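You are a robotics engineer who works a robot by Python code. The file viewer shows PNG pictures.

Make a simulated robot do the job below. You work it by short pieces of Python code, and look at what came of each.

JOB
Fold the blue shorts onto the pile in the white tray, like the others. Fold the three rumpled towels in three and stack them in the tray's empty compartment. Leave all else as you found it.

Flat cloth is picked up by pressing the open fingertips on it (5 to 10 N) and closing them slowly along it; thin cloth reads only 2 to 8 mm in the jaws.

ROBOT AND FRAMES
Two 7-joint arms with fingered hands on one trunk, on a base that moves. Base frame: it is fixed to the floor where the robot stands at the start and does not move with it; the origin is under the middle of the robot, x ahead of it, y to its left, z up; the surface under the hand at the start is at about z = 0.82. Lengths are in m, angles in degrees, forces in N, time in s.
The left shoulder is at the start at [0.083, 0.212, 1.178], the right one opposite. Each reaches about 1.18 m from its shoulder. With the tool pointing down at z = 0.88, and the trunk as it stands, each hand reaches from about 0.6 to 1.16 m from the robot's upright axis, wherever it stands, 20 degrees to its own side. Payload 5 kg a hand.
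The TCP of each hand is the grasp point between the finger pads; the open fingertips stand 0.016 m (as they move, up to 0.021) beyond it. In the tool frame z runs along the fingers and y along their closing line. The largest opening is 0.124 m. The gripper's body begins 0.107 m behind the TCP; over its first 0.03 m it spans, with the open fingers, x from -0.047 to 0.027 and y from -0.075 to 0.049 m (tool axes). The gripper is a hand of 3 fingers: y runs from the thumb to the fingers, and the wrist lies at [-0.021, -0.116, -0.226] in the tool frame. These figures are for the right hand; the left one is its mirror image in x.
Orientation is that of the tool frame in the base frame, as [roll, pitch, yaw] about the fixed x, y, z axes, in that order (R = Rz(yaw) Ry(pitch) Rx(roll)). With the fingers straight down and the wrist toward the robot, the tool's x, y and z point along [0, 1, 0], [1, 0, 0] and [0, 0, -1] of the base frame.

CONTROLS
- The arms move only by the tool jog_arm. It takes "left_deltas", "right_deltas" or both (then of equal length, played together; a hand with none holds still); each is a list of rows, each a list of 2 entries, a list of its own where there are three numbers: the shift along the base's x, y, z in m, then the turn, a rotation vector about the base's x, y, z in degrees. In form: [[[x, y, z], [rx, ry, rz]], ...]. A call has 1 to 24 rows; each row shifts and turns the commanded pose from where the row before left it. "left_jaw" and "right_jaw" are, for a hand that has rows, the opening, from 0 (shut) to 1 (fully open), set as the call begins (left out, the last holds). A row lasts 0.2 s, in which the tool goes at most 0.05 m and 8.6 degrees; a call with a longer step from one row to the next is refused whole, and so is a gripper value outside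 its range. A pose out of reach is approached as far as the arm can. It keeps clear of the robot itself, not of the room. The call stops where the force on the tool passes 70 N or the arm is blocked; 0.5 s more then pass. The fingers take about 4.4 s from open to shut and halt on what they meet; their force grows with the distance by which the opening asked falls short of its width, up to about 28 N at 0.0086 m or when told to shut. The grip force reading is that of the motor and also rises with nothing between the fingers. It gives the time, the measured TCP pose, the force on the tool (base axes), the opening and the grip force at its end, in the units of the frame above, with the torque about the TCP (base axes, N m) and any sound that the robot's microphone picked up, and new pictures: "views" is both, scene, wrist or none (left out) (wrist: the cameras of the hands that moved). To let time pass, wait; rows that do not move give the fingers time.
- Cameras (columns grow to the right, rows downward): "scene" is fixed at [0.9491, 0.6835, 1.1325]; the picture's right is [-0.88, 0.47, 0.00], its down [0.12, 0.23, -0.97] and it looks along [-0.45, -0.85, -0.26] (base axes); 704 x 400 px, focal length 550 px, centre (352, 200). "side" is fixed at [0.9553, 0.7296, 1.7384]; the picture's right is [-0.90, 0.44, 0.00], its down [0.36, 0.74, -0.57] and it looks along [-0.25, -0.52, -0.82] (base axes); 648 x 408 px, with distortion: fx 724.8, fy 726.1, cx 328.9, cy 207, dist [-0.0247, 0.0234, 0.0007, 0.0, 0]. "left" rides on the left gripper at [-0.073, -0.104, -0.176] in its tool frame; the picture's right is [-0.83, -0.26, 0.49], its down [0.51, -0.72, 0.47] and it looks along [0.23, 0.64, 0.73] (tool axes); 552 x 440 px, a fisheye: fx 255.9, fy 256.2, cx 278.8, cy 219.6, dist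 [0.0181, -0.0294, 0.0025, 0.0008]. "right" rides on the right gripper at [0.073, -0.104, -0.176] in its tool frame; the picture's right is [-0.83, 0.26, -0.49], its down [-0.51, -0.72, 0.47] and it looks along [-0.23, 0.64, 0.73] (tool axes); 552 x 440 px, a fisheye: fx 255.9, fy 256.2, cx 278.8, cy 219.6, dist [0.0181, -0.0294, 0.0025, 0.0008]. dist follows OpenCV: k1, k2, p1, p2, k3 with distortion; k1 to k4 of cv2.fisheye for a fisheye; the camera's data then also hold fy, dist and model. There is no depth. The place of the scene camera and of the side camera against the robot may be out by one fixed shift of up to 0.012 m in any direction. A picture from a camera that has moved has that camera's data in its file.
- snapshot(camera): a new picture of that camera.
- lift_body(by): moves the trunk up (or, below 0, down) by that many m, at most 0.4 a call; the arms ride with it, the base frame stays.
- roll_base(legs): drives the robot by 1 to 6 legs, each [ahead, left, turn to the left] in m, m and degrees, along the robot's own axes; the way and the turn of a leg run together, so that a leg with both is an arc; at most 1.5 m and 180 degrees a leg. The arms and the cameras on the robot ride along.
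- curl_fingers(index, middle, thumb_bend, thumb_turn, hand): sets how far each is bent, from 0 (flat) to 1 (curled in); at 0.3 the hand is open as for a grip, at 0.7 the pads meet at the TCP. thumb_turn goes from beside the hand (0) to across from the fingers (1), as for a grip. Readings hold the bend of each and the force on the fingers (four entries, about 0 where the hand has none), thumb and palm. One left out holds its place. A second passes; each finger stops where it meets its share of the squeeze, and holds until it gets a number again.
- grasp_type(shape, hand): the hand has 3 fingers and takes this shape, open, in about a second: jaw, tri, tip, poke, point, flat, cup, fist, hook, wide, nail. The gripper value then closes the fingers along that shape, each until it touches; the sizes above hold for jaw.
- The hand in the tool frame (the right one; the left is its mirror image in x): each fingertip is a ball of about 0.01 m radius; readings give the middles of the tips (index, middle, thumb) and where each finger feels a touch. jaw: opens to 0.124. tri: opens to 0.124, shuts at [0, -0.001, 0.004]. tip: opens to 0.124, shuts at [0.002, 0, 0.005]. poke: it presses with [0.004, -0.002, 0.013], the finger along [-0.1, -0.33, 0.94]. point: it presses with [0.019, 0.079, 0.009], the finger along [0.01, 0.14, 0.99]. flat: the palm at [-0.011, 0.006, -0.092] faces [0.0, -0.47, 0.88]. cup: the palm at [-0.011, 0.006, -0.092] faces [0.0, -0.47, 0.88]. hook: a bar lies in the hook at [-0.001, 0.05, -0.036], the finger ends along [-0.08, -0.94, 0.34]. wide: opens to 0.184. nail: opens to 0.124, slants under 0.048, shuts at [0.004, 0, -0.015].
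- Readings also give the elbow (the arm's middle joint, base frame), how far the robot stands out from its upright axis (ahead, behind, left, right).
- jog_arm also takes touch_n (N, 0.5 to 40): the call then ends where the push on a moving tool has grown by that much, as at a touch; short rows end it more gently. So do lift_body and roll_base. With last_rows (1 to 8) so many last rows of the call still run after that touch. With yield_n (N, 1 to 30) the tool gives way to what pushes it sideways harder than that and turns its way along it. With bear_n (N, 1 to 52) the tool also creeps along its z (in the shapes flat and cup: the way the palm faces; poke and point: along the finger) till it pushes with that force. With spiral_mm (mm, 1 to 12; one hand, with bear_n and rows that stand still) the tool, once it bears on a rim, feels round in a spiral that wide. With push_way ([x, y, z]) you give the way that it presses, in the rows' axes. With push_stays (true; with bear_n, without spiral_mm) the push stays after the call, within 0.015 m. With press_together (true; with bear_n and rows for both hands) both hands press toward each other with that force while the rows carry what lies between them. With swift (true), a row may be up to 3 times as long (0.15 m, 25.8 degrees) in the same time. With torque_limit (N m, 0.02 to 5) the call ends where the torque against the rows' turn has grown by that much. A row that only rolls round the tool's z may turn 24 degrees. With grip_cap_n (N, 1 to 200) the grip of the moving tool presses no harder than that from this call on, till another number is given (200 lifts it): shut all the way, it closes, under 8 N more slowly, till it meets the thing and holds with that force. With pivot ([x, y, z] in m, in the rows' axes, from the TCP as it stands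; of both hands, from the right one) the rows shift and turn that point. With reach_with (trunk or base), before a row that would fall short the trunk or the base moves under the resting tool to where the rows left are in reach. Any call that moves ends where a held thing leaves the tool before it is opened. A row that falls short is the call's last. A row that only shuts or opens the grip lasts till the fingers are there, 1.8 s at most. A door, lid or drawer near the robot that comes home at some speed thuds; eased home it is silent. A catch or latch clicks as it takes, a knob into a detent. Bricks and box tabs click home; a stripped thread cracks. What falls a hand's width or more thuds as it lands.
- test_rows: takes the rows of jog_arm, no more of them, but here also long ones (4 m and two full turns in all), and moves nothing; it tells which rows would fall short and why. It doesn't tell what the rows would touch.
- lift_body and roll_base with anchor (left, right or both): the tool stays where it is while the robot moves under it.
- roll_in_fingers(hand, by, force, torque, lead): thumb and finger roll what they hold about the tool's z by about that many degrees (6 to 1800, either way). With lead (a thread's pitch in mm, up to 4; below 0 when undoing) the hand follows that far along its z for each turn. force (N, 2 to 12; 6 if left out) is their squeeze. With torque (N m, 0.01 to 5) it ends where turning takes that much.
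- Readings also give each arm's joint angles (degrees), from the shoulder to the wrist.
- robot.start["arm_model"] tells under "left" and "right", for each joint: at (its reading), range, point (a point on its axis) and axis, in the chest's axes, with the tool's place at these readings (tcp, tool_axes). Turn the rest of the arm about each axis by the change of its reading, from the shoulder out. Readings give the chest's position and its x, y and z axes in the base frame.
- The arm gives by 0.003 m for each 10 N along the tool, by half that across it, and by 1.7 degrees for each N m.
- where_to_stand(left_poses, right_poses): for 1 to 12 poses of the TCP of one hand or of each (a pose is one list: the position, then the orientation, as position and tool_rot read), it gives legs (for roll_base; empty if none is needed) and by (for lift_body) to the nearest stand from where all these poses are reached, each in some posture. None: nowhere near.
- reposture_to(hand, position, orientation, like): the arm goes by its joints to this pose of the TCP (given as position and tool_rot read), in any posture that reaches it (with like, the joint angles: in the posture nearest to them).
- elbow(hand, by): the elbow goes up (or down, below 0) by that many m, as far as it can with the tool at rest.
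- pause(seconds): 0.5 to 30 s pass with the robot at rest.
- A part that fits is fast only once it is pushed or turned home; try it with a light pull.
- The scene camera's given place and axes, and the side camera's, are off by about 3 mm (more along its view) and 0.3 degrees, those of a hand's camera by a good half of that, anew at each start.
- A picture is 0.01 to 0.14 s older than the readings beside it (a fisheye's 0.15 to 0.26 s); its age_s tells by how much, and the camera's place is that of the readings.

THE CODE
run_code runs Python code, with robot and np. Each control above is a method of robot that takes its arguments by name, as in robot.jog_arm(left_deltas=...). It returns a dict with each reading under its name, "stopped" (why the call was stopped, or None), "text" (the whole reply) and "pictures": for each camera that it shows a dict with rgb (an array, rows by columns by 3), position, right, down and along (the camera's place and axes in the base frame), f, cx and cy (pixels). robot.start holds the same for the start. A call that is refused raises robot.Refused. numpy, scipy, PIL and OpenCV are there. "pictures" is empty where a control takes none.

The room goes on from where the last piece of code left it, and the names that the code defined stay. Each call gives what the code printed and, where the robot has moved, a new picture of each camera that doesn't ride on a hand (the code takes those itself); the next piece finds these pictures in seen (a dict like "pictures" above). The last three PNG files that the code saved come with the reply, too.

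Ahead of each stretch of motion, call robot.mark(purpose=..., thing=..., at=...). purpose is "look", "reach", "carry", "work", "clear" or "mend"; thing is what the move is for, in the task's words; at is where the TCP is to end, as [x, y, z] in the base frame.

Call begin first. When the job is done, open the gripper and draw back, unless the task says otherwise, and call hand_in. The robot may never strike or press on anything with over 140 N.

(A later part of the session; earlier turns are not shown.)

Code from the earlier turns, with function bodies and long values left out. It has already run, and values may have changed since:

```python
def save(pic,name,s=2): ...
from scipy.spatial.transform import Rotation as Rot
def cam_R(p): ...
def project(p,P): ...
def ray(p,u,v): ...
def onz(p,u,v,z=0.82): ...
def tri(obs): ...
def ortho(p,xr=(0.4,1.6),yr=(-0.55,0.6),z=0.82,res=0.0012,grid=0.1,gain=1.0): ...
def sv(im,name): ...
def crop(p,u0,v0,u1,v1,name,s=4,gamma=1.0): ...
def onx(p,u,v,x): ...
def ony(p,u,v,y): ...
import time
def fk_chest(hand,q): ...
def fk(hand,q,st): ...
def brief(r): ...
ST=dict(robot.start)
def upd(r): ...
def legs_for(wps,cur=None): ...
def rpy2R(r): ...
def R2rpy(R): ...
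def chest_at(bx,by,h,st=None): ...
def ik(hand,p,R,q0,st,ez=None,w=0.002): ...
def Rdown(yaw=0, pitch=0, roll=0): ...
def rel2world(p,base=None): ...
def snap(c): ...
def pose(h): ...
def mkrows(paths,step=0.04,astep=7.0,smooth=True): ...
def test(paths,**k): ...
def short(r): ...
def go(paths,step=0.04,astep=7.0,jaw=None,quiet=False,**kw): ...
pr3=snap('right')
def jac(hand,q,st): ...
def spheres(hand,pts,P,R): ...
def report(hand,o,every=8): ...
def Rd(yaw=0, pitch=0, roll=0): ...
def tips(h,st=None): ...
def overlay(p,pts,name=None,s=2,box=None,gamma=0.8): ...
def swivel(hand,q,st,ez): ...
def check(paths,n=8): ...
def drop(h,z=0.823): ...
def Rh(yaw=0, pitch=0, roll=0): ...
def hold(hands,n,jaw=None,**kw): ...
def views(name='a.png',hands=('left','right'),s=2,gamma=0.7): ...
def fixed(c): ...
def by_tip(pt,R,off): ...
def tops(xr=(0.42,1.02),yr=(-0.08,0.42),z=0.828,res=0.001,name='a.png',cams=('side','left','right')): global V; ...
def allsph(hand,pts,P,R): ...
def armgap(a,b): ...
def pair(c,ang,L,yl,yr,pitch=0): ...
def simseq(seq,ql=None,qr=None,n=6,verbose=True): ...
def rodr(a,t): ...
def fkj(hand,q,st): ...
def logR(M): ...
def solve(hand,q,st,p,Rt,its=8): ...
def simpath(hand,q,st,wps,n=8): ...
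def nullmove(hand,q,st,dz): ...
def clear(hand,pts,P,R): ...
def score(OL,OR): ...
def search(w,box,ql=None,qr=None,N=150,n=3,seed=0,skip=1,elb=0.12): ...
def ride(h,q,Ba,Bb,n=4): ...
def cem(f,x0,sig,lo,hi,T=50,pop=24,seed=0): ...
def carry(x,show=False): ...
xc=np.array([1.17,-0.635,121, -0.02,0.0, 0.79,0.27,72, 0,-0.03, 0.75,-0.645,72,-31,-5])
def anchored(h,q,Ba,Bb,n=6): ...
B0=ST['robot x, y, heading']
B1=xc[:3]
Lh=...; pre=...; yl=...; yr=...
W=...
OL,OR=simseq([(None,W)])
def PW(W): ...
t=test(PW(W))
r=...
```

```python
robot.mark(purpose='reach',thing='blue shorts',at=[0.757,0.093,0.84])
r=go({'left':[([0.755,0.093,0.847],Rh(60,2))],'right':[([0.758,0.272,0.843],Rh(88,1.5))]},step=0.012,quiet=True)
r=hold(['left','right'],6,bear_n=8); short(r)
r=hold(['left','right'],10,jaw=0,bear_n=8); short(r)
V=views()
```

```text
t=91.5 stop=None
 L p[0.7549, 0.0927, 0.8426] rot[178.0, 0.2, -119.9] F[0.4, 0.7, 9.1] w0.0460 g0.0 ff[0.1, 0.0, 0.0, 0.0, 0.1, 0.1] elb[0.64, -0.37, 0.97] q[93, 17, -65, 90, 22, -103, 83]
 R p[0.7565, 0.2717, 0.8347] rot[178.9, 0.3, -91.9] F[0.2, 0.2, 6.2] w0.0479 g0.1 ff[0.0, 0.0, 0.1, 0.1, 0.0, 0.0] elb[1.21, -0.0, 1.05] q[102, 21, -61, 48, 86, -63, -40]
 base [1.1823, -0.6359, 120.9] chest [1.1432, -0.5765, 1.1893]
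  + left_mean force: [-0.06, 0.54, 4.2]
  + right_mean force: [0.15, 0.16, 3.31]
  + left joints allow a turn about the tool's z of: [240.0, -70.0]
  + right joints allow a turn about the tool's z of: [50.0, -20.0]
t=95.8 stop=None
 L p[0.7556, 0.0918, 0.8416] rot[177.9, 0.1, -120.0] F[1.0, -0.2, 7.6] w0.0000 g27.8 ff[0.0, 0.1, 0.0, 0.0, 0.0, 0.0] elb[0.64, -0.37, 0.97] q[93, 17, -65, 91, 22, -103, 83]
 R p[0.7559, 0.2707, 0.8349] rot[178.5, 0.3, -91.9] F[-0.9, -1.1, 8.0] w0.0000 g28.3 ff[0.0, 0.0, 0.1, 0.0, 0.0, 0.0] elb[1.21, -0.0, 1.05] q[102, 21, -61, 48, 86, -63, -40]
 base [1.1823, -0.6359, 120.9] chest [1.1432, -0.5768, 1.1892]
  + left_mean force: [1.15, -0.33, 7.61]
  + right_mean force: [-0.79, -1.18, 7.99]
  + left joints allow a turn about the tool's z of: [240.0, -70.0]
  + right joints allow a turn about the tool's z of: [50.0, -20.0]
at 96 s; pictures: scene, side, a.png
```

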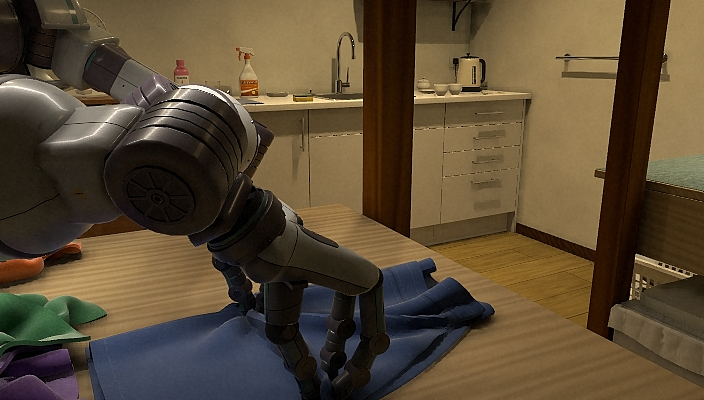

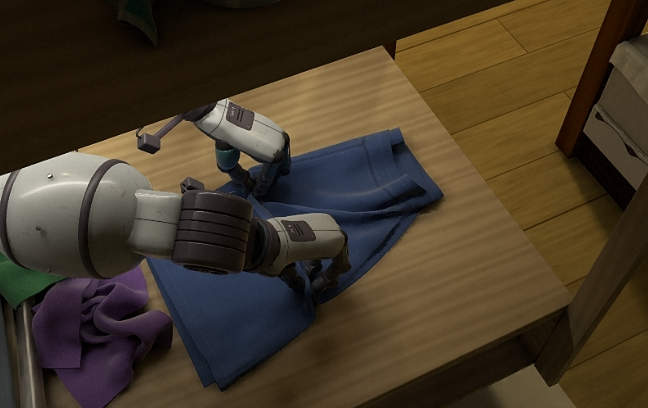

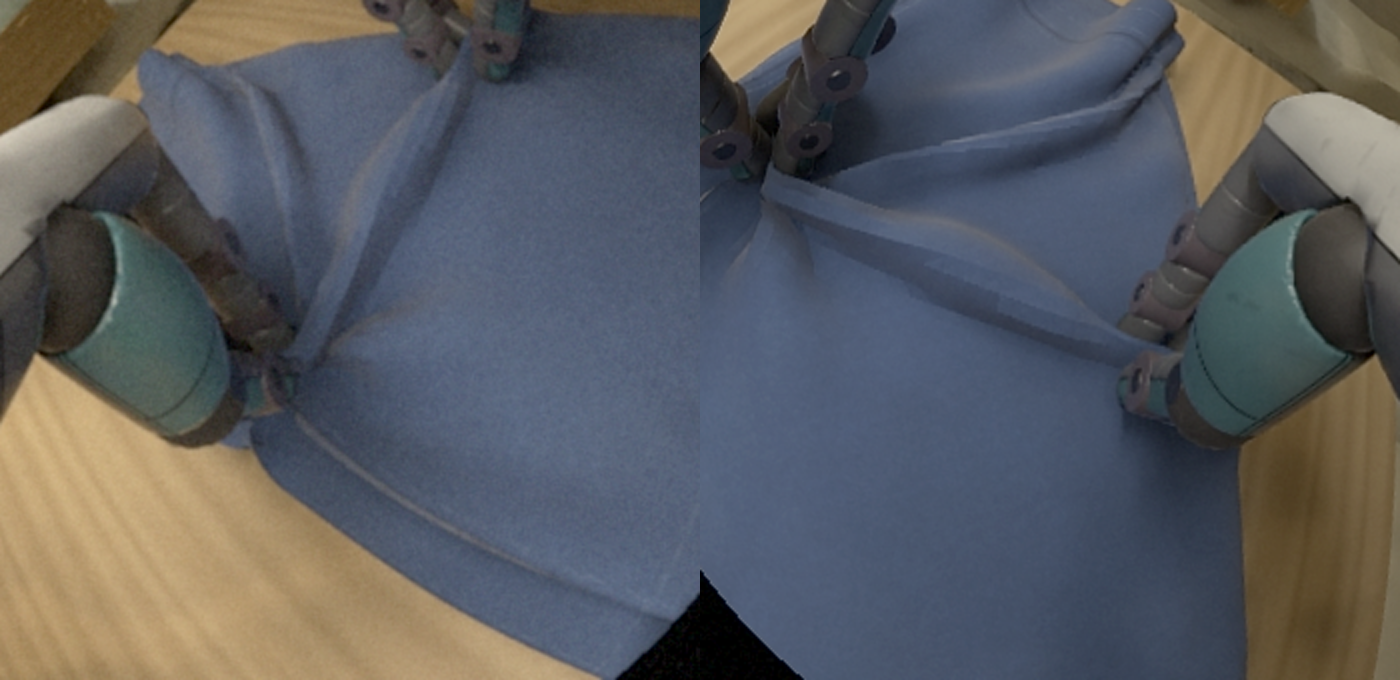

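```python
Lh=0.185; yl,yr=-30,-3
robot.mark(purpose='carry',thing='blue shorts',at=[0.757,0.09,0.95])
W=[pair([0.757,0.183,0.95],88,Lh,yl,yr,3)]
OL,OR=simseq([(None,W)])
r=go(PW(W),step=0.02)
time.sleep(0.5); V=views()
```

```text
left maxerr 0.000 min clear post/table/shelf [0.145 0.078 0.185]
    [0.75 0.09 0.95] [ 100.   17.  -62.   92.   27. -110.   78.] elb [ 0.64 -0.35  1.02] [0.14 0.08 0.18]
right maxerr 0.000 min clear post/table/shelf [0.193 0.093 0.186]
    [0.76 0.28 0.95] [108.  24. -60.  54.  86. -67. -32.] elb [1.23 0.01 1.09] [0.19 0.09 0.19]
armgap [0.028]
t=97.7 stop=None
 L p[0.753, 0.0918, 0.9447] rot[177.5, -1.6, -121.8] F[-0.1, 0.1, -0.4] w0.0000 g28.1 ff[0.0, 0.0, 0.0, 0.0, 0.0, 0.0] elb[0.64, -0.35, 1.02] q[99, 16, -62, 92, 26, -110, 78]
 R p[0.7616, 0.2776, 0.9442] rot[177.0, -0.5, -95.2] F[-0.1, -0.3, -1.0] w0.0000 g27.5 ff[0.0, 0.0, 0.0, 0.1, 0.0, 0.0] elb[1.23, 0.01, 1.09] q[108, 24, -60, 54, 86, -67, -32]
 base [1.1824, -0.6359, 120.9] chest [1.1423, -0.5751, 1.1893]
  + left joints allow a turn about the tool's z of: [230.0, -60.0]
  + right joints allow a turn about the tool's z of: [50.0, -30.0]
at 98 s; pictures: scene, side, a.png
```

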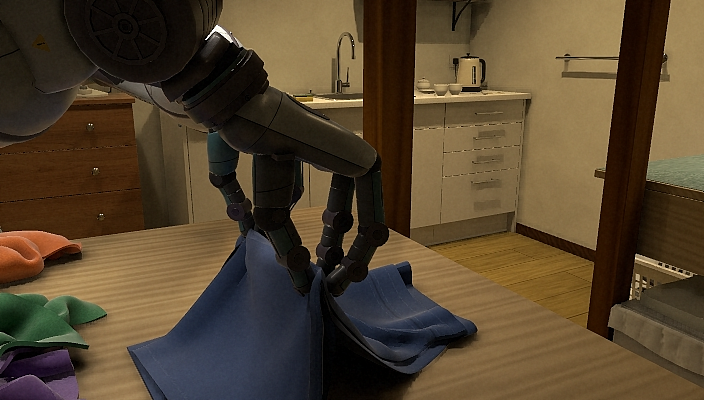

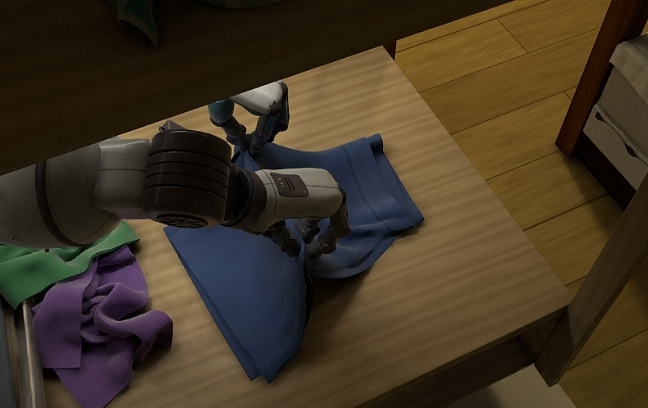

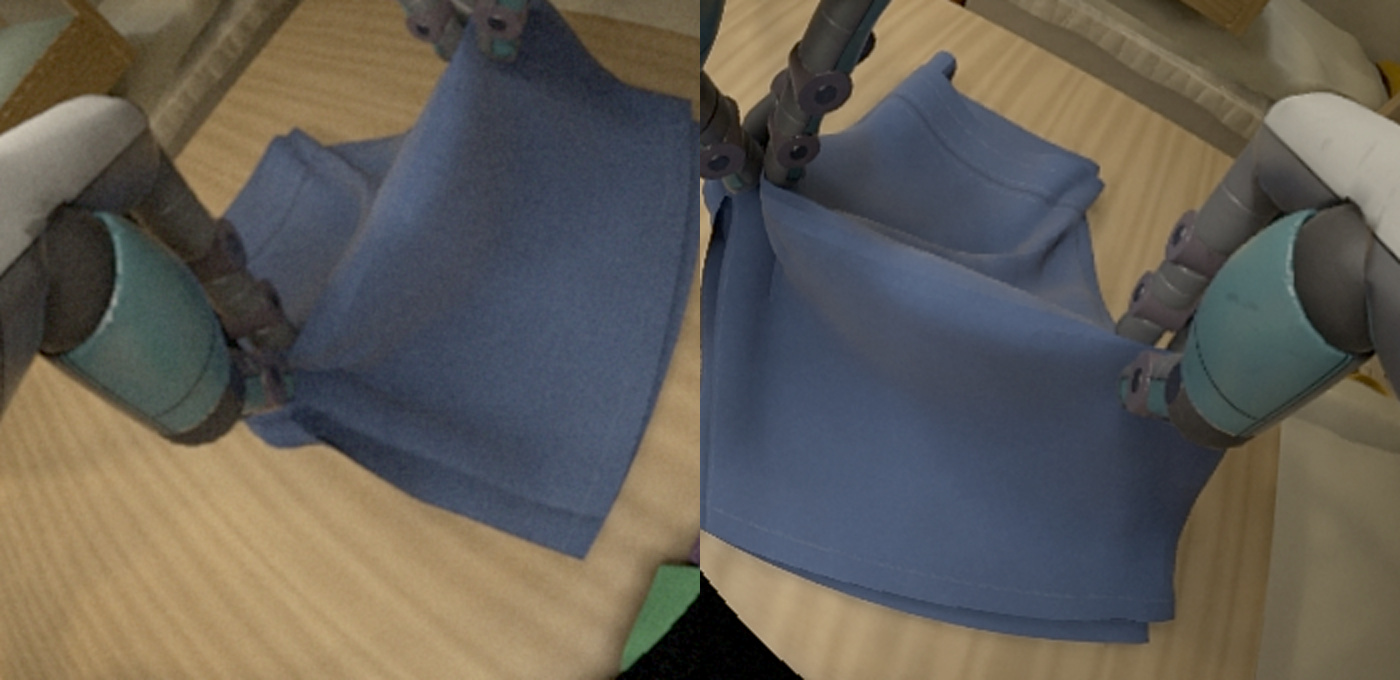

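```python
W=[pair([0.765,0.195,1.06],84,Lh,yl,yr,18),pair([0.79,0.27,1.185],72,Lh,yl,yr,38)]
OL,OR=simseq([(None,W)]); t=test(PW(W)); print(t)
if t==['every row is in reach']:
    robot.mark(purpose='carry',thing='blue shorts',at=W[-1][0][0].round(3).tolist())
    r=go(PW(W),step=0.022,astep=4)
    time.sleep(1.0); V={h:snap(h) for h in('left','right')}
    sv(np.hstack([overlay(V[h],[],s=1.3,gamma=0.6) for h in V]),'a.png')
```

```text
left maxerr 0.000 min clear post/table/shelf [0.139 0.131 0.048]
    [0.76 0.1  1.06] [ 110.   14.  -67.   93.   21. -114.   71.] elb [ 0.64 -0.31  1.1 ] [0.14 0.13 0.11]
    [0.76 0.18 1.19] [ 121.   10.  -74.   85.   14. -102.   58.] elb [ 0.67 -0.28  1.19] [0.14 0.22 0.05]
right maxerr 0.000 min clear post/table/shelf [0.158 0.132 0.064]
    [0.77 0.29 1.06] [108.  30. -53.  64.  89. -61. -27.] elb [1.28 0.02 1.1 ] [0.18 0.13 0.12]
    [0.82 0.36 1.18] [107.  35. -45.  67.  89. -46. -23.] elb [1.33 0.02 1.1 ] [0.16 0.14 0.06]
armgap [0.029 0.028]
['every row is in reach']
t=101.6 stop=None
 L p[0.7609, 0.1817, 1.185] rot[145.8, -18.1, -132.7] F[0.0, 1.6, -1.1] w0.0000 g27.7 ff[0.0, 0.0, 0.0, 0.0, 0.0, 0.0] elb[0.66, -0.29, 1.19] q[121, 10, -74, 86, 14, -102, 58]
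 R p[0.8187, 0.3569, 1.1849] rot[141.9, -1.8, -110.2] F[0.1, -0.1, -1.1] w0.0000 g28.2 ff[0.1, 0.0, 0.0, 0.1, 0.0, 0.1] elb[1.33, 0.02, 1.1] q[107, 36, -45, 67, 89, -46, -23]
 base [1.1823, -0.6358, 120.9] chest [1.142, -0.5747, 1.1897]
  + left joints allow a turn about the tool's z of: [160.0, -60.0]
  + right joints allow a turn about the tool's z of: [70.0, -60.0]
at 104 s; pictures: scene, side, a.png
```

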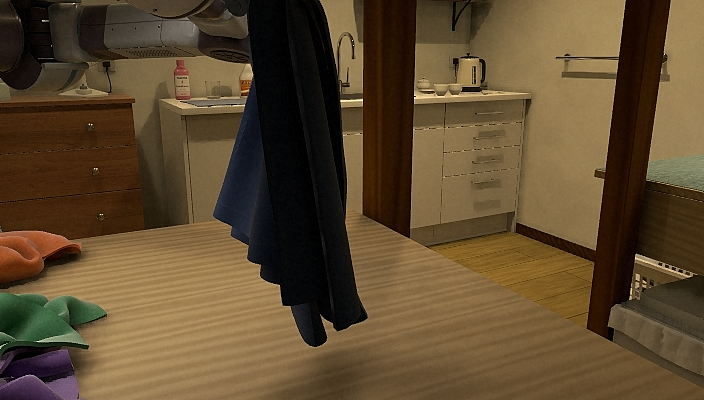

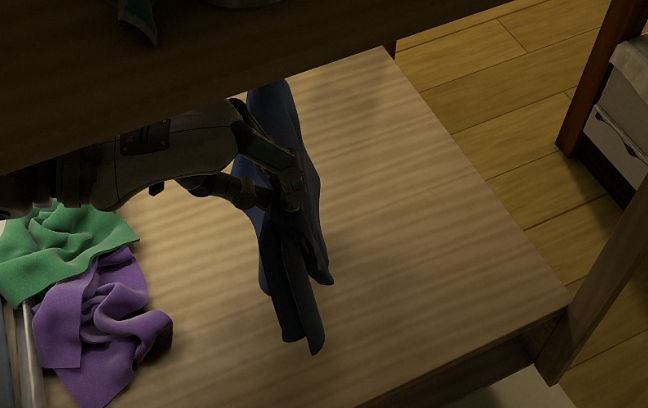

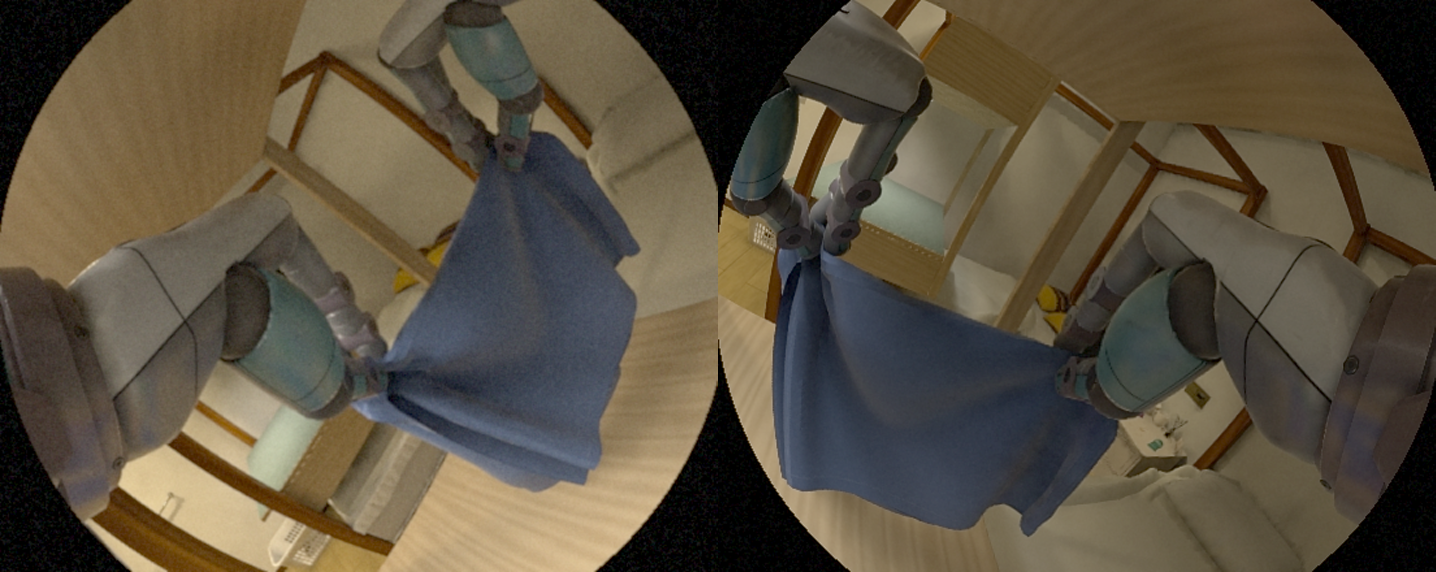

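```python
sc=fixed('scene'); sd=fixed('side')
print(tri([(sc,342,329),(sd,313,355)]),tri([(sc,315,346),(sd,330,283)]))
B1n=ST['robot x, y, heading']; B2=(0.755,-0.645,72)
W2=[pair([1.312,0.385,1.185],-7,Lh,yl,yr,38),pair([1.30,0.25,1.04],-7,Lh,yl,yr,35),pair([1.28,0.08,0.885],-7,Lh,yl,yr,30)]
for k,h in enumerate(('left','right')):
    o=ride(h,ST[h+'_joint angles'],B1n,B2,6); o+=simpath(h,o[-1][0],chest_at(*B2),[a[k] for a in W2],6); report(h,o,6)
robot.mark(purpose='carry',thing='blue shorts',at=[1.1,0.2,1.185])
r=upd(robot.roll_base(legs=legs_for([B2]))); short(r)
time.sleep(1.0); V={h:snap(h) for h in('left','right')}
sv(np.hstack([overlay(V[h],[],s=1.3,gamma=0.6) for h in V]),'a.png')
```

```text
(array([0.8248, 0.4386, 0.9799]), array([0.0041, 0.0041])) (array([0.7642, 0.3115, 0.8897]), array([0.016, 0.016]))
left maxerr 0.000 min clear post/table/shelf [0.126 0.051 0.048]
Traceback (most recent call last):
  File "code46", line 7, in <module>
    o=ride(h,ST[h+'_joint angles'],B1n,B2,6); o+=simpath(h,o[-1][0],chest_at(*B2),[a[k] for a in W2],6); report(h,o,6)
                                                                                                         ~~~~~~^^^^^^^
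  File "code17", line 46, in report
    for i in range(every-1,len(o),every): print('   ',o[i][3].round(2),o[i][0].round(0),'elb',o[i][2][3].round(2),c[max(0,i-every+1):i+1].min(0).round(2))
                                                                       ^^^^^^^^^^^^^
AttributeError: 'list' object has no attribute 'round'. Did you mean: 'count'?
at 105 s; pictures: none, as the robot has not moved
```

```python
def ride(h,q,Ba,Bb,n=4):
    out=[]; q=np.array(q,float)
    for t in np.linspace(0,1,n+1)[1:]:
        st=chest_at(*(np.array(Ba)*(1-t)+np.array(Bb)*t)); P,R,pts,_=fkj(h,q,st); out.append((q,0,pts,P,R))
    return out
ok=True
for k,h in enumerate(('left','right')):
    o=ride(h,ST[h+'_joint angles'],B1n,B2,6); o+=simpath(h,o[-1][0],chest_at(*B2),[a[k] for a in W2],6); report(h,o,6)
    ok&=min(min(clear(h,x[2],x[3],x[4])) for x in o[:6])>0.03
if ok:
    robot.mark(purpose='carry',thing='blue shorts',at=[1.1,0.2,1.185])
    r=upd(robot.roll_base(legs=legs_for([B2]))); short(r)
    time.sleep(1.0); V={h:snap(h) for h in('left','right')}
    sv(np.hstack([overlay(V[h],[],s=1.3,gamma=0.6) for h in V]),'a.png')
```

```text
left maxerr 0.000 min clear post/table/shelf [0.126 0.051 0.048]
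    [1.09 0.21 1.19] [ 121.   10.  -74.   86.   14. -102.   58.] elb [ 0.68 -0.02  1.19] [0.13 0.29 0.05]
    [1.22 0.4  1.18] [123.  -1. -71.  41.  30. -46.  29.] elb [ 0.77 -0.05  1.21] [0.13 0.29 0.05]
    [1.21 0.26 1.04] [111.  10. -75.  75.  17. -63.  48.] elb [ 0.68 -0.03  1.1 ] [0.13 0.18 0.07]
    [1.19 0.09 0.89] [ 99.  13. -81.  96.   7. -77.  61.] elb [ 0.65 -0.05  1.  ] [0.13 0.05 0.2 ]
right maxerr 0.000 min clear post/table/shelf [0.06  0.048 0.064]
    [1.26 0.28 1.18] [107.  36. -45.  67.  89. -46. -23.] elb [ 1.35 -0.33  1.1 ] [0.1  0.14 0.07]
    [1.4  0.37 1.18] [116.  28. -53.  46.  58. -35.   4.] elb [ 1.31 -0.27  1.16] [0.11 0.15 0.06]
    [1.39 0.24 1.04] [ 96.  47. -52.  80.  44. -37.  27.] elb [ 1.4  -0.42  1.05] [0.07 0.13 0.09]
    [1.37 0.07 0.89] [ 73.  63. -47. 103.  31. -33.  45.] elb [ 1.43 -0.58  1.02] [0.06 0.05 0.22]
t=109.5 stop=None
 L p[1.0781, 0.2059, 1.1853] rot[145.7, -18.0, 178.7] F[1.4, 1.4, -0.8] w0.0000 g28.0 ff[0.0, 0.0, 0.0, 0.0, 0.0, 0.0] elb[0.66, -0.03, 1.19] q[121, 10, -74, 86, 14, -102, 58]
 R p[1.2477, 0.2787, 1.1853] rot[141.8, -1.8, -158.7] F[-0.6, 0.2, -1.3] w0.0000 g28.4 ff[0.0, 0.0, 0.1, 0.1, 0.0, 0.0] elb[1.34, -0.33, 1.1] q[107, 36, -44, 67, 89, -46, -23]
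 base [0.7431, -0.644, 72.6] chest [0.7637, -0.5806, 1.1897]
at 111 s; pictures: scene, side, a.png
```

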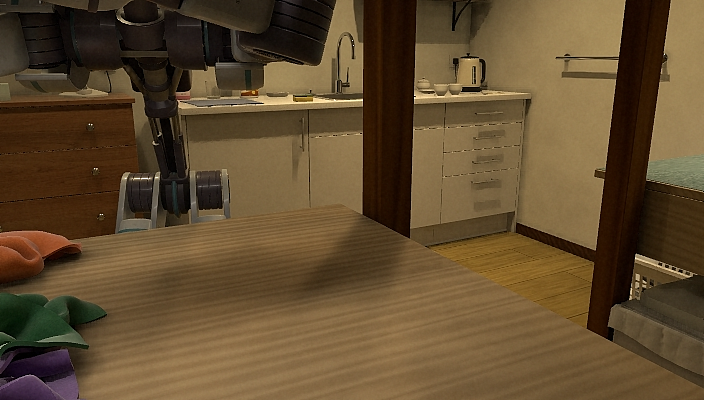

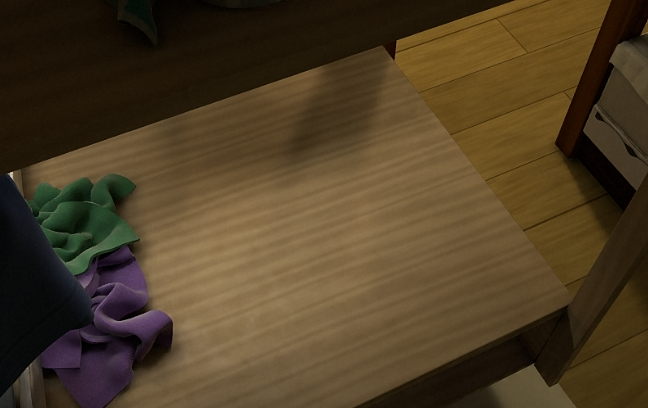

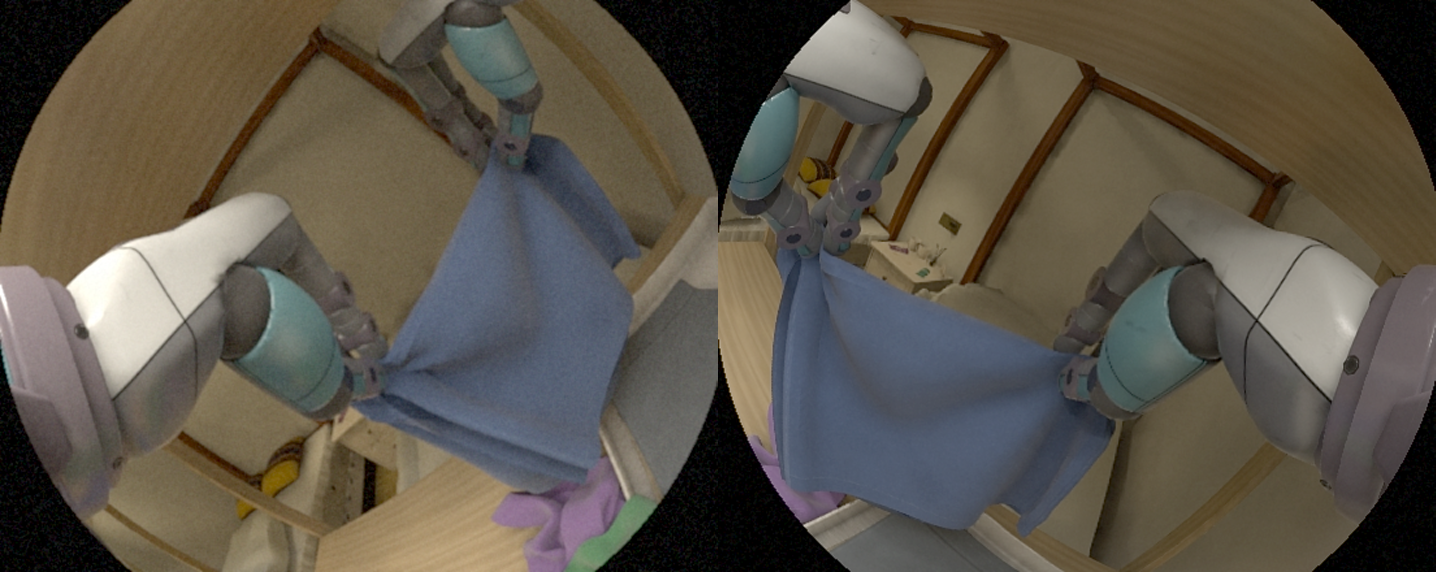

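```python
def tr(y,z,pitch): return pair([1.297+(y-0.076)*0.122,y,z],-7,Lh,yl,yr,pitch)
Wa=[tr(0.40,1.185,40),tr(0.395,1.125,40)]
Wb=[tr(0.33,1.075,38),tr(0.24,1.03,36),tr(0.15,0.955,33),tr(0.085,0.90,30)]
OL,OR=simseq([(None,Wa+Wb)]); t=test(PW(Wa+Wb)); print(t)
if t==['every row is in reach']:
    robot.mark(purpose='carry',thing='blue shorts',at=Wb[-1][0][0].round(3).tolist())
    r=go(PW(Wa+Wb[:2]),step=[0.03,0.02,0.016,0.016],astep=4)
    time.sleep(0.6); V={h:snap(h) for h in('left','right')}
    sv(np.hstack([overlay(V[h],[],s=1.3,gamma=0.6) for h in V]),'a.png')
```

```text
left maxerr 0.000 min clear post/table/shelf [0.127 0.064 0.049]
    [1.24 0.41 1.18] [127. -14. -69.  16.  33. -34.  21.] elb [ 0.85 -0.11  1.23] [0.13 0.29 0.05]
    [1.24 0.41 1.12] [121.  -9. -73.  27.  26. -36.  31.] elb [ 0.81 -0.09  1.19] [0.17 0.25 0.06]
    [1.24 0.34 1.07] [116.   0. -75.  52.  19. -49.  43.] elb [ 0.74 -0.06  1.14] [0.15 0.21 0.12]
    [1.23 0.25 1.03] [111.   6. -76.  72.  14. -62.  50.] elb [ 0.7  -0.04  1.1 ] [0.13 0.17 0.16]
    [1.21 0.16 0.96] [105.   8. -79.  85.  10. -70.  56.] elb [ 0.67 -0.05  1.05] [0.13 0.11 0.21]
    [1.21 0.1  0.9 ] [101.   9. -81.  91.   8. -76.  60.] elb [ 0.67 -0.06  1.02] [0.13 0.06 0.27]
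right maxerr 0.000 min clear post/table/shelf [0.054 0.058 0.066]
    [1.43 0.39 1.18] [118.  23. -50.  31.  69. -30. -13.] elb [ 1.26 -0.25  1.18] [0.13 0.16 0.07]
    [1.43 0.38 1.13] [113.  26. -50.  36.  67. -27.  -9.] elb [ 1.28 -0.26  1.14] [0.16 0.18 0.08]
    [1.42 0.32 1.08] [104.  37. -52.  58.  55. -30.  10.] elb [ 1.34 -0.34  1.08] [0.1  0.13 0.14]
    [1.41 0.23 1.03] [ 94.  48. -49.  78.  47. -34.  23.] elb [ 1.39 -0.43  1.04] [0.06 0.12 0.18]
    [1.4  0.14 0.96] [ 82.  57. -47.  92.  41. -34.  32.] elb [ 1.41 -0.52  1.02] [0.05 0.09 0.22]
    [1.39 0.07 0.9 ] [ 74.  63. -45.  99.  37. -32.  38.] elb [ 1.42 -0.58  1.02] [0.05 0.06 0.28]
armgap [0.023 0.029 0.029 0.029 0.029 0.029]
['every row is in reach']
t=116.1 stop=None
 L p[1.2259, 0.2517, 1.03] rot[147.8, -17.0, 147.8] F[1.7, 1.2, -1.2] w0.0000 g27.8 ff[0.1, 0.1, 0.0, 0.0, 0.0, 0.0] elb[0.69, -0.04, 1.14] q[116, 7, -84, 72, 18, -60, 55]
 R p[1.4091, 0.2289, 1.0299] rot[144.0, -1.8, 170.4] F[-0.3, 0.3, -0.7] w0.0000 g28.3 ff[0.0, 0.0, 0.1, 0.0, 0.0, 0.1] elb[1.39, -0.43, 1.04] q[94, 48, -49, 78, 46, -34, 24]
 base [0.7431, -0.6439, 72.6] chest [0.7641, -0.5798, 1.1888]
  + left joints allow a turn about the tool's z of: [100.0, -60.0]
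  + right joints allow a turn about the tool's z of: [100.0, -10.0]
at 116 s; pictures: scene, side, a.png
```

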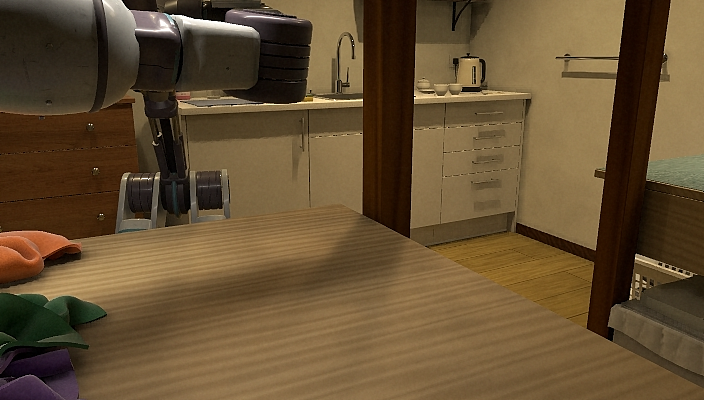

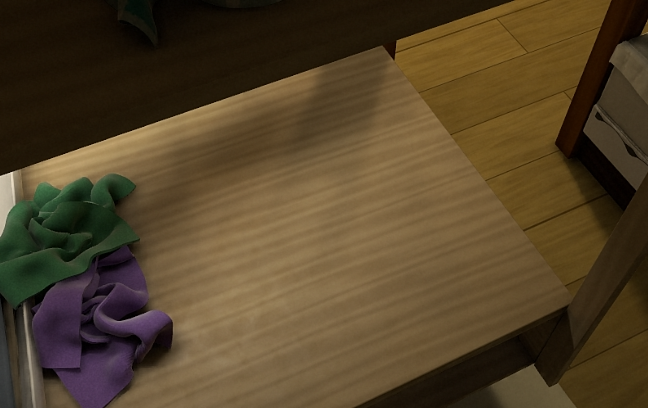

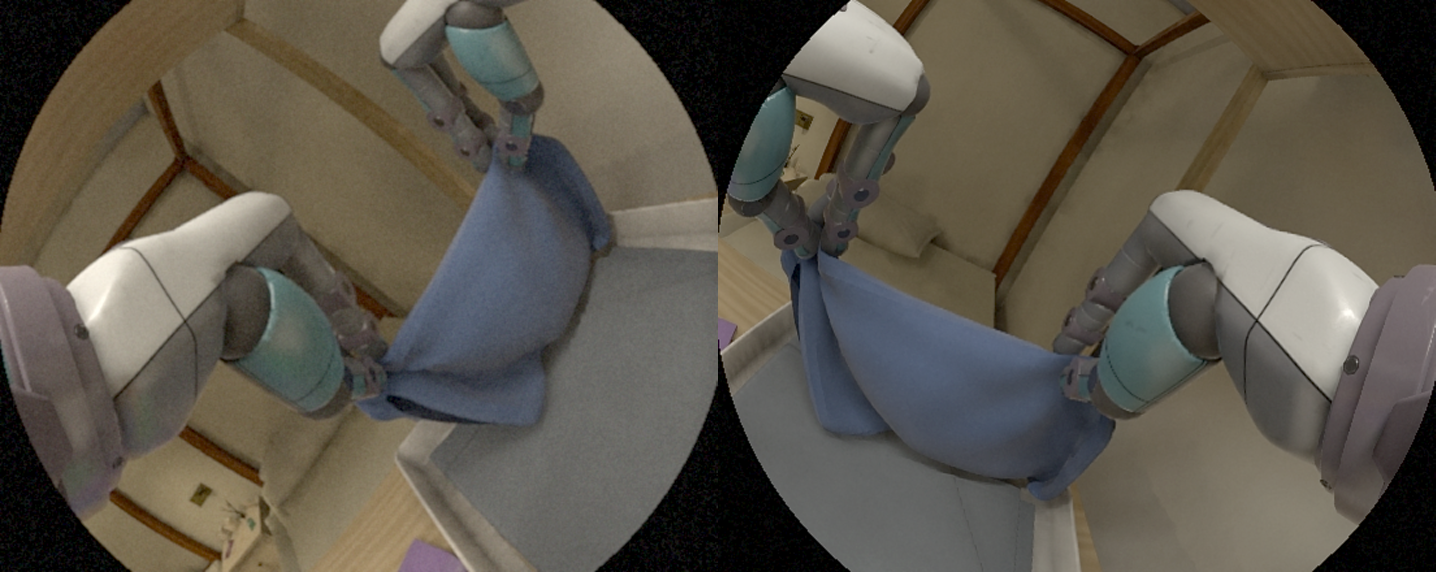

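```python
r=go(PW(Wb[2:]),step=0.016,astep=4)
time.sleep(0.6); V={h:snap(h) for h in('left','right')}
sv(np.hstack([overlay(V[h],[],s=1.3,gamma=0.6) for h in V]),'a.png')
```

```text
t=119.6 stop=None
 L p[1.2059, 0.096, 0.8998] rot[153.8, -14.9, 146.7] F[1.3, 1.8, -0.1] w0.0000 g28.4 ff[0.0, 0.0, 0.0, 0.0, 0.1, 0.0] elb[0.67, -0.05, 1.06] q[106, 9, -88, 91, 12, -75, 66]
 R p[1.39, 0.0736, 0.9006] rot[150.3, -1.6, 170.6] F[0.3, 0.6, -0.2] w0.0000 g28.1 ff[0.0, 0.0, 0.1, 0.0, 0.0, 0.0] elb[1.42, -0.58, 1.02] q[74, 63, -44, 99, 38, -33, 37]
 base [0.7431, -0.6439, 72.6] chest [0.7639, -0.5801, 1.1897]
  + left joints allow a turn about the tool's z of: [220.0, -60.0]
  + right joints allow a turn about the tool's z of: [150.0, -10.0]
at 120 s; pictures: scene, side, a.png
```

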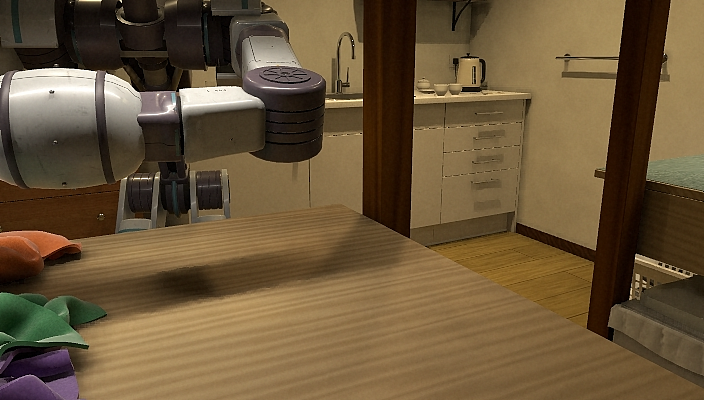

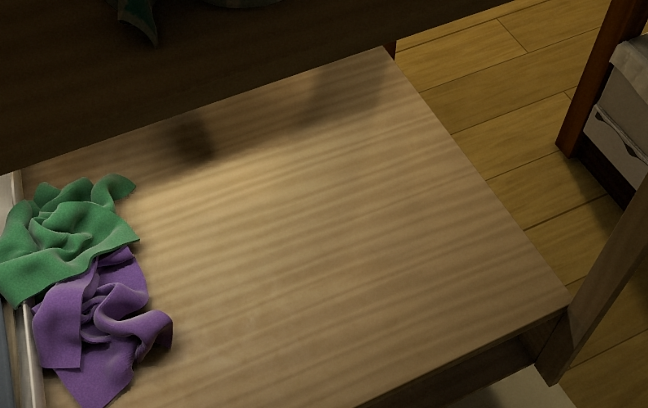

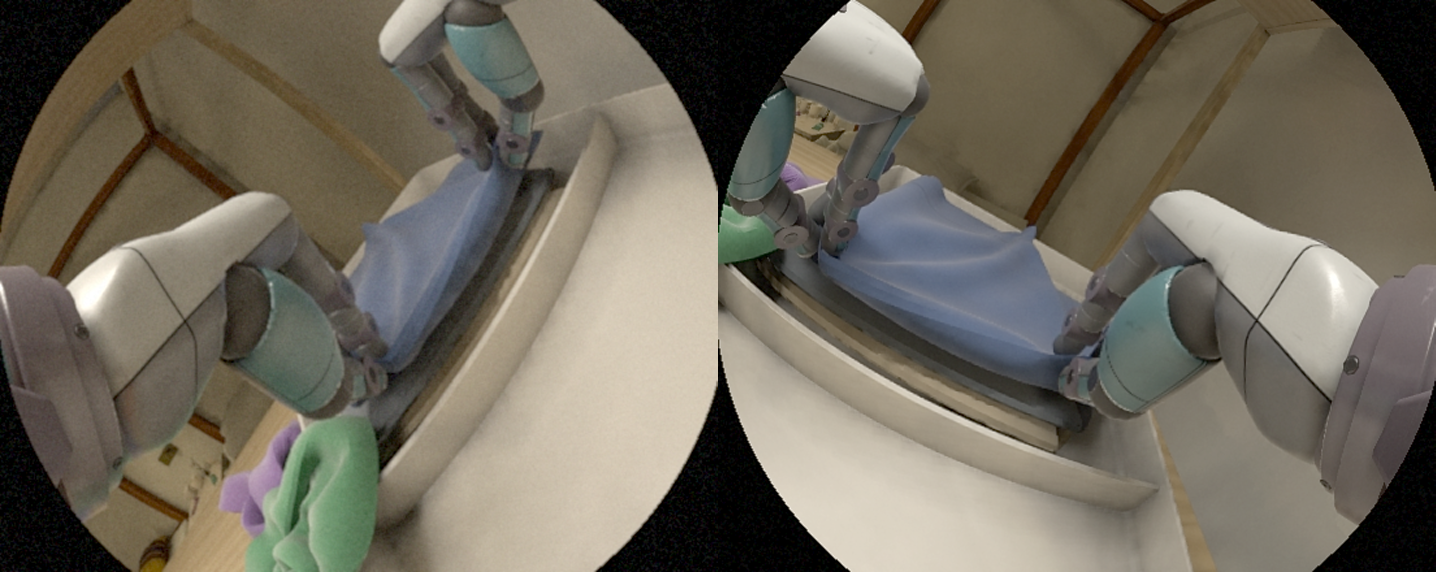

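```python
L_,R_=V['left'],V['right']
print('waist outer',tri([(L_,365/1.3,225/1.3),(R_,(1032-718)/1.3,228/1.3)]))
print('pile near right',tri([(L_,552/1.3,171/1.3),(R_,(1087-718)/1.3,428/1.3)]),tri([(L_,552/1.3,171/1.3),(pr3,456/1.8,362/1.8)]))
print('divider end',tri([(L_,600/1.3,112/1.3),(R_,(1157-718)/1.3,487/1.3)]))
a=overlay(R_,[],s=3.5,box=(0,110,340,390),gamma=0.7); sv(a,'a.png')
a=overlay(L_,[],s=3.5,box=(220,60,480,380),gamma=0.6); sv(a,'b.png')
```

```text
waist outer (array([1.3638, 0.3081, 0.8981]), array([0.0028, 0.0028]))
pile near right (array([1.4363, 0.0741, 0.8387]), array([0.0018, 0.0018])) (array([1.424 , 0.0625, 0.849 ]), array([0.0035, 0.0035]))
divider end (array([1.4605, 0.0057, 0.8662]), array([0.0014, 0.0014]))
at 120 s; pictures: a.png, b.png
```

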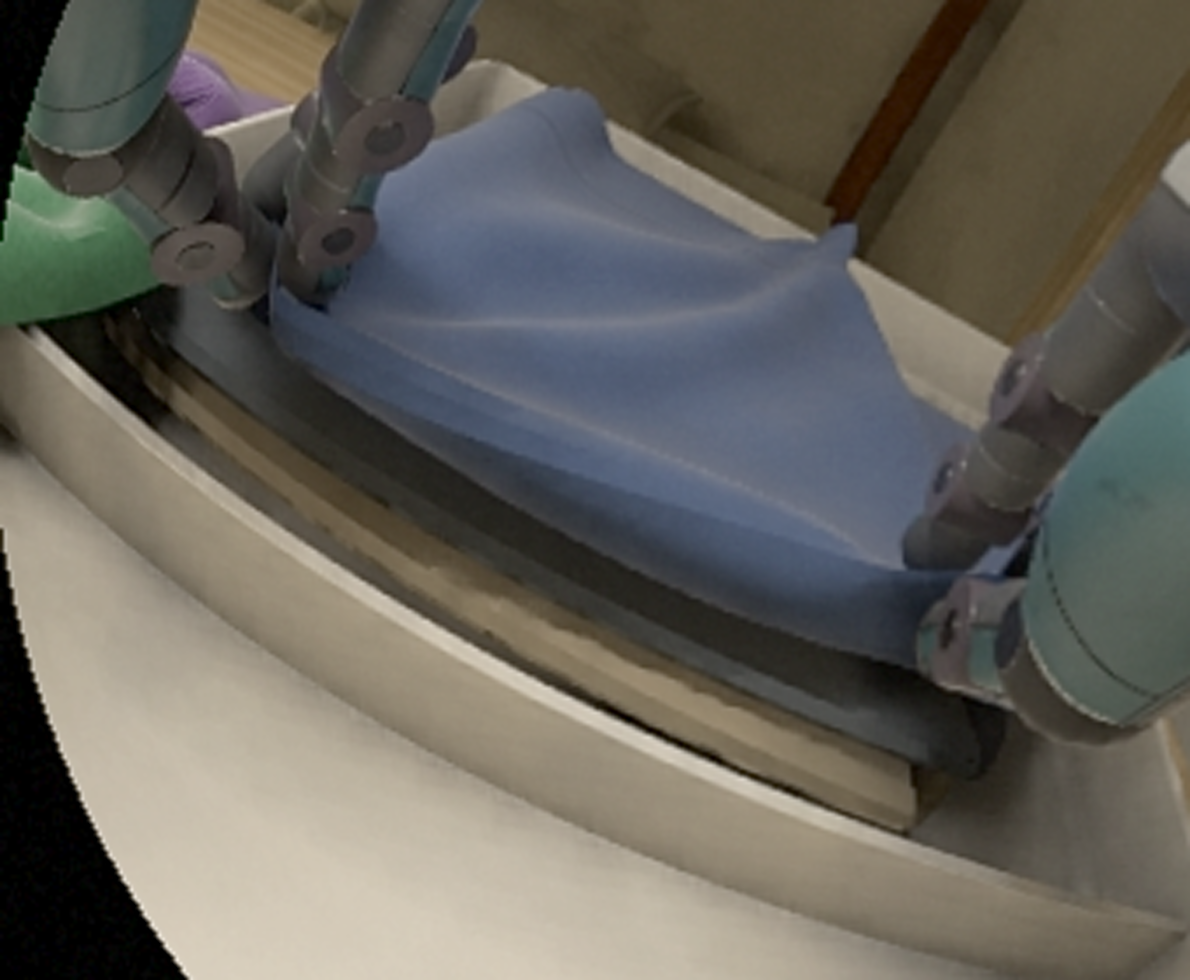

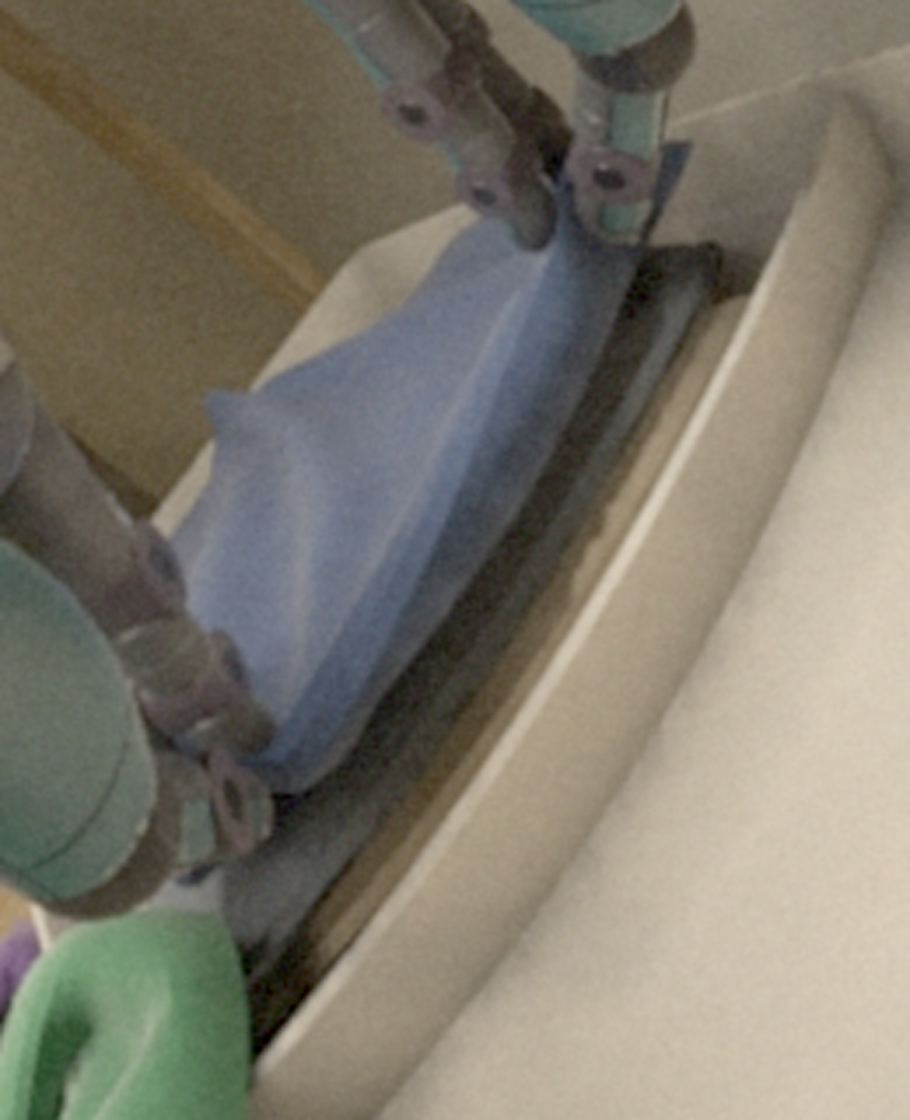

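```python
r=go(PW([tr(0.088,0.884,28)]),step=0.01,quiet=True)
robot.mark(purpose='clear',thing='blue shorts',at=[1.12,0.04,1.02])
r=hold(['left','right'],5,jaw=0.25)
W=[tr(0.078,0.93,26),(([1.13,0.05,1.03],Rdown(-20,0)),([1.38,0.0,1.03],Rdown(-10,5)))]
OL,OR=simseq([(None,W)]); t=test(PW(W)); print(t)
if t==['every row is in reach']:
    r=go(PW(W),step=[0.015,0.03],astep=6)
    time.sleep(0.6); V={h:snap(h) for h in('left','right')}
    sv(np.hstack([overlay(V[h],[],s=1.3,gamma=0.6) for h in V]),'a.png')
    sv(np.hstack([ortho(V[h],xr=(1.08,1.55),yr=(-0.02,0.43),z=0.865,res=0.0007,gain=1.5,grid=0.05) for h in V]),'b.png')
```

```text
left maxerr 0.000 min clear post/table/shelf [0.121 0.073 0.1  ]
    [1.21 0.09 0.93] [109.  10. -85.  92.  19. -76.  64.] elb [ 0.67 -0.04  1.08] [0.13 0.07 0.25]
    [1.13 0.05 1.03] [112.  12. -69.  94.  46. -98.  69.] elb [ 0.65 -0.03  1.12] [0.12 0.14 0.1 ]
right maxerr 0.000 min clear post/table/shelf [0.05  0.056 0.126]
    [1.39 0.07 0.93] [ 78.  64. -46. 100.  45. -39.  33.] elb [ 1.43 -0.58  1.04] [0.05 0.06 0.28]
    [ 1.38 -0.    1.03] [ 95.  65. -47. 101.  66. -71.  23.] elb [ 1.44 -0.55  1.1 ] [0.05 0.12 0.13]
armgap [0.029 0.031]
['every row is in reach']
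t=126.3 stop=None
 L p[1.1296, 0.0512, 1.03] rot[179.7, 0.1, 160.1] F[0.0, 0.4, -0.3] w0.0323 g0.0 ff[0.0, 0.0, 0.0, 0.1, 0.0, 0.0] elb[0.65, -0.03, 1.11] q[112, 12, -69, 94, 45, -98, 68]
 R p[1.3785, -0.0003, 1.0309] rot[174.9, -0.2, 170.2] F[-0.1, 0.1, -0.1] w0.0327 g0.1 ff[0.0, 0.0, 0.0, 0.0, 0.0, 0.1] elb[1.44, -0.55, 1.1] q[94, 65, -47, 101, 66, -71, 23]
 base [0.7431, -0.644, 72.6] chest [0.7636, -0.5809, 1.1899]
  + left joints allow a turn about the tool's z of: [180.0, -130.0]
  + right joints allow a turn about the tool's z of: [160.0, -180.0]
at 126 s; pictures: scene, side, a.png, b.png
```

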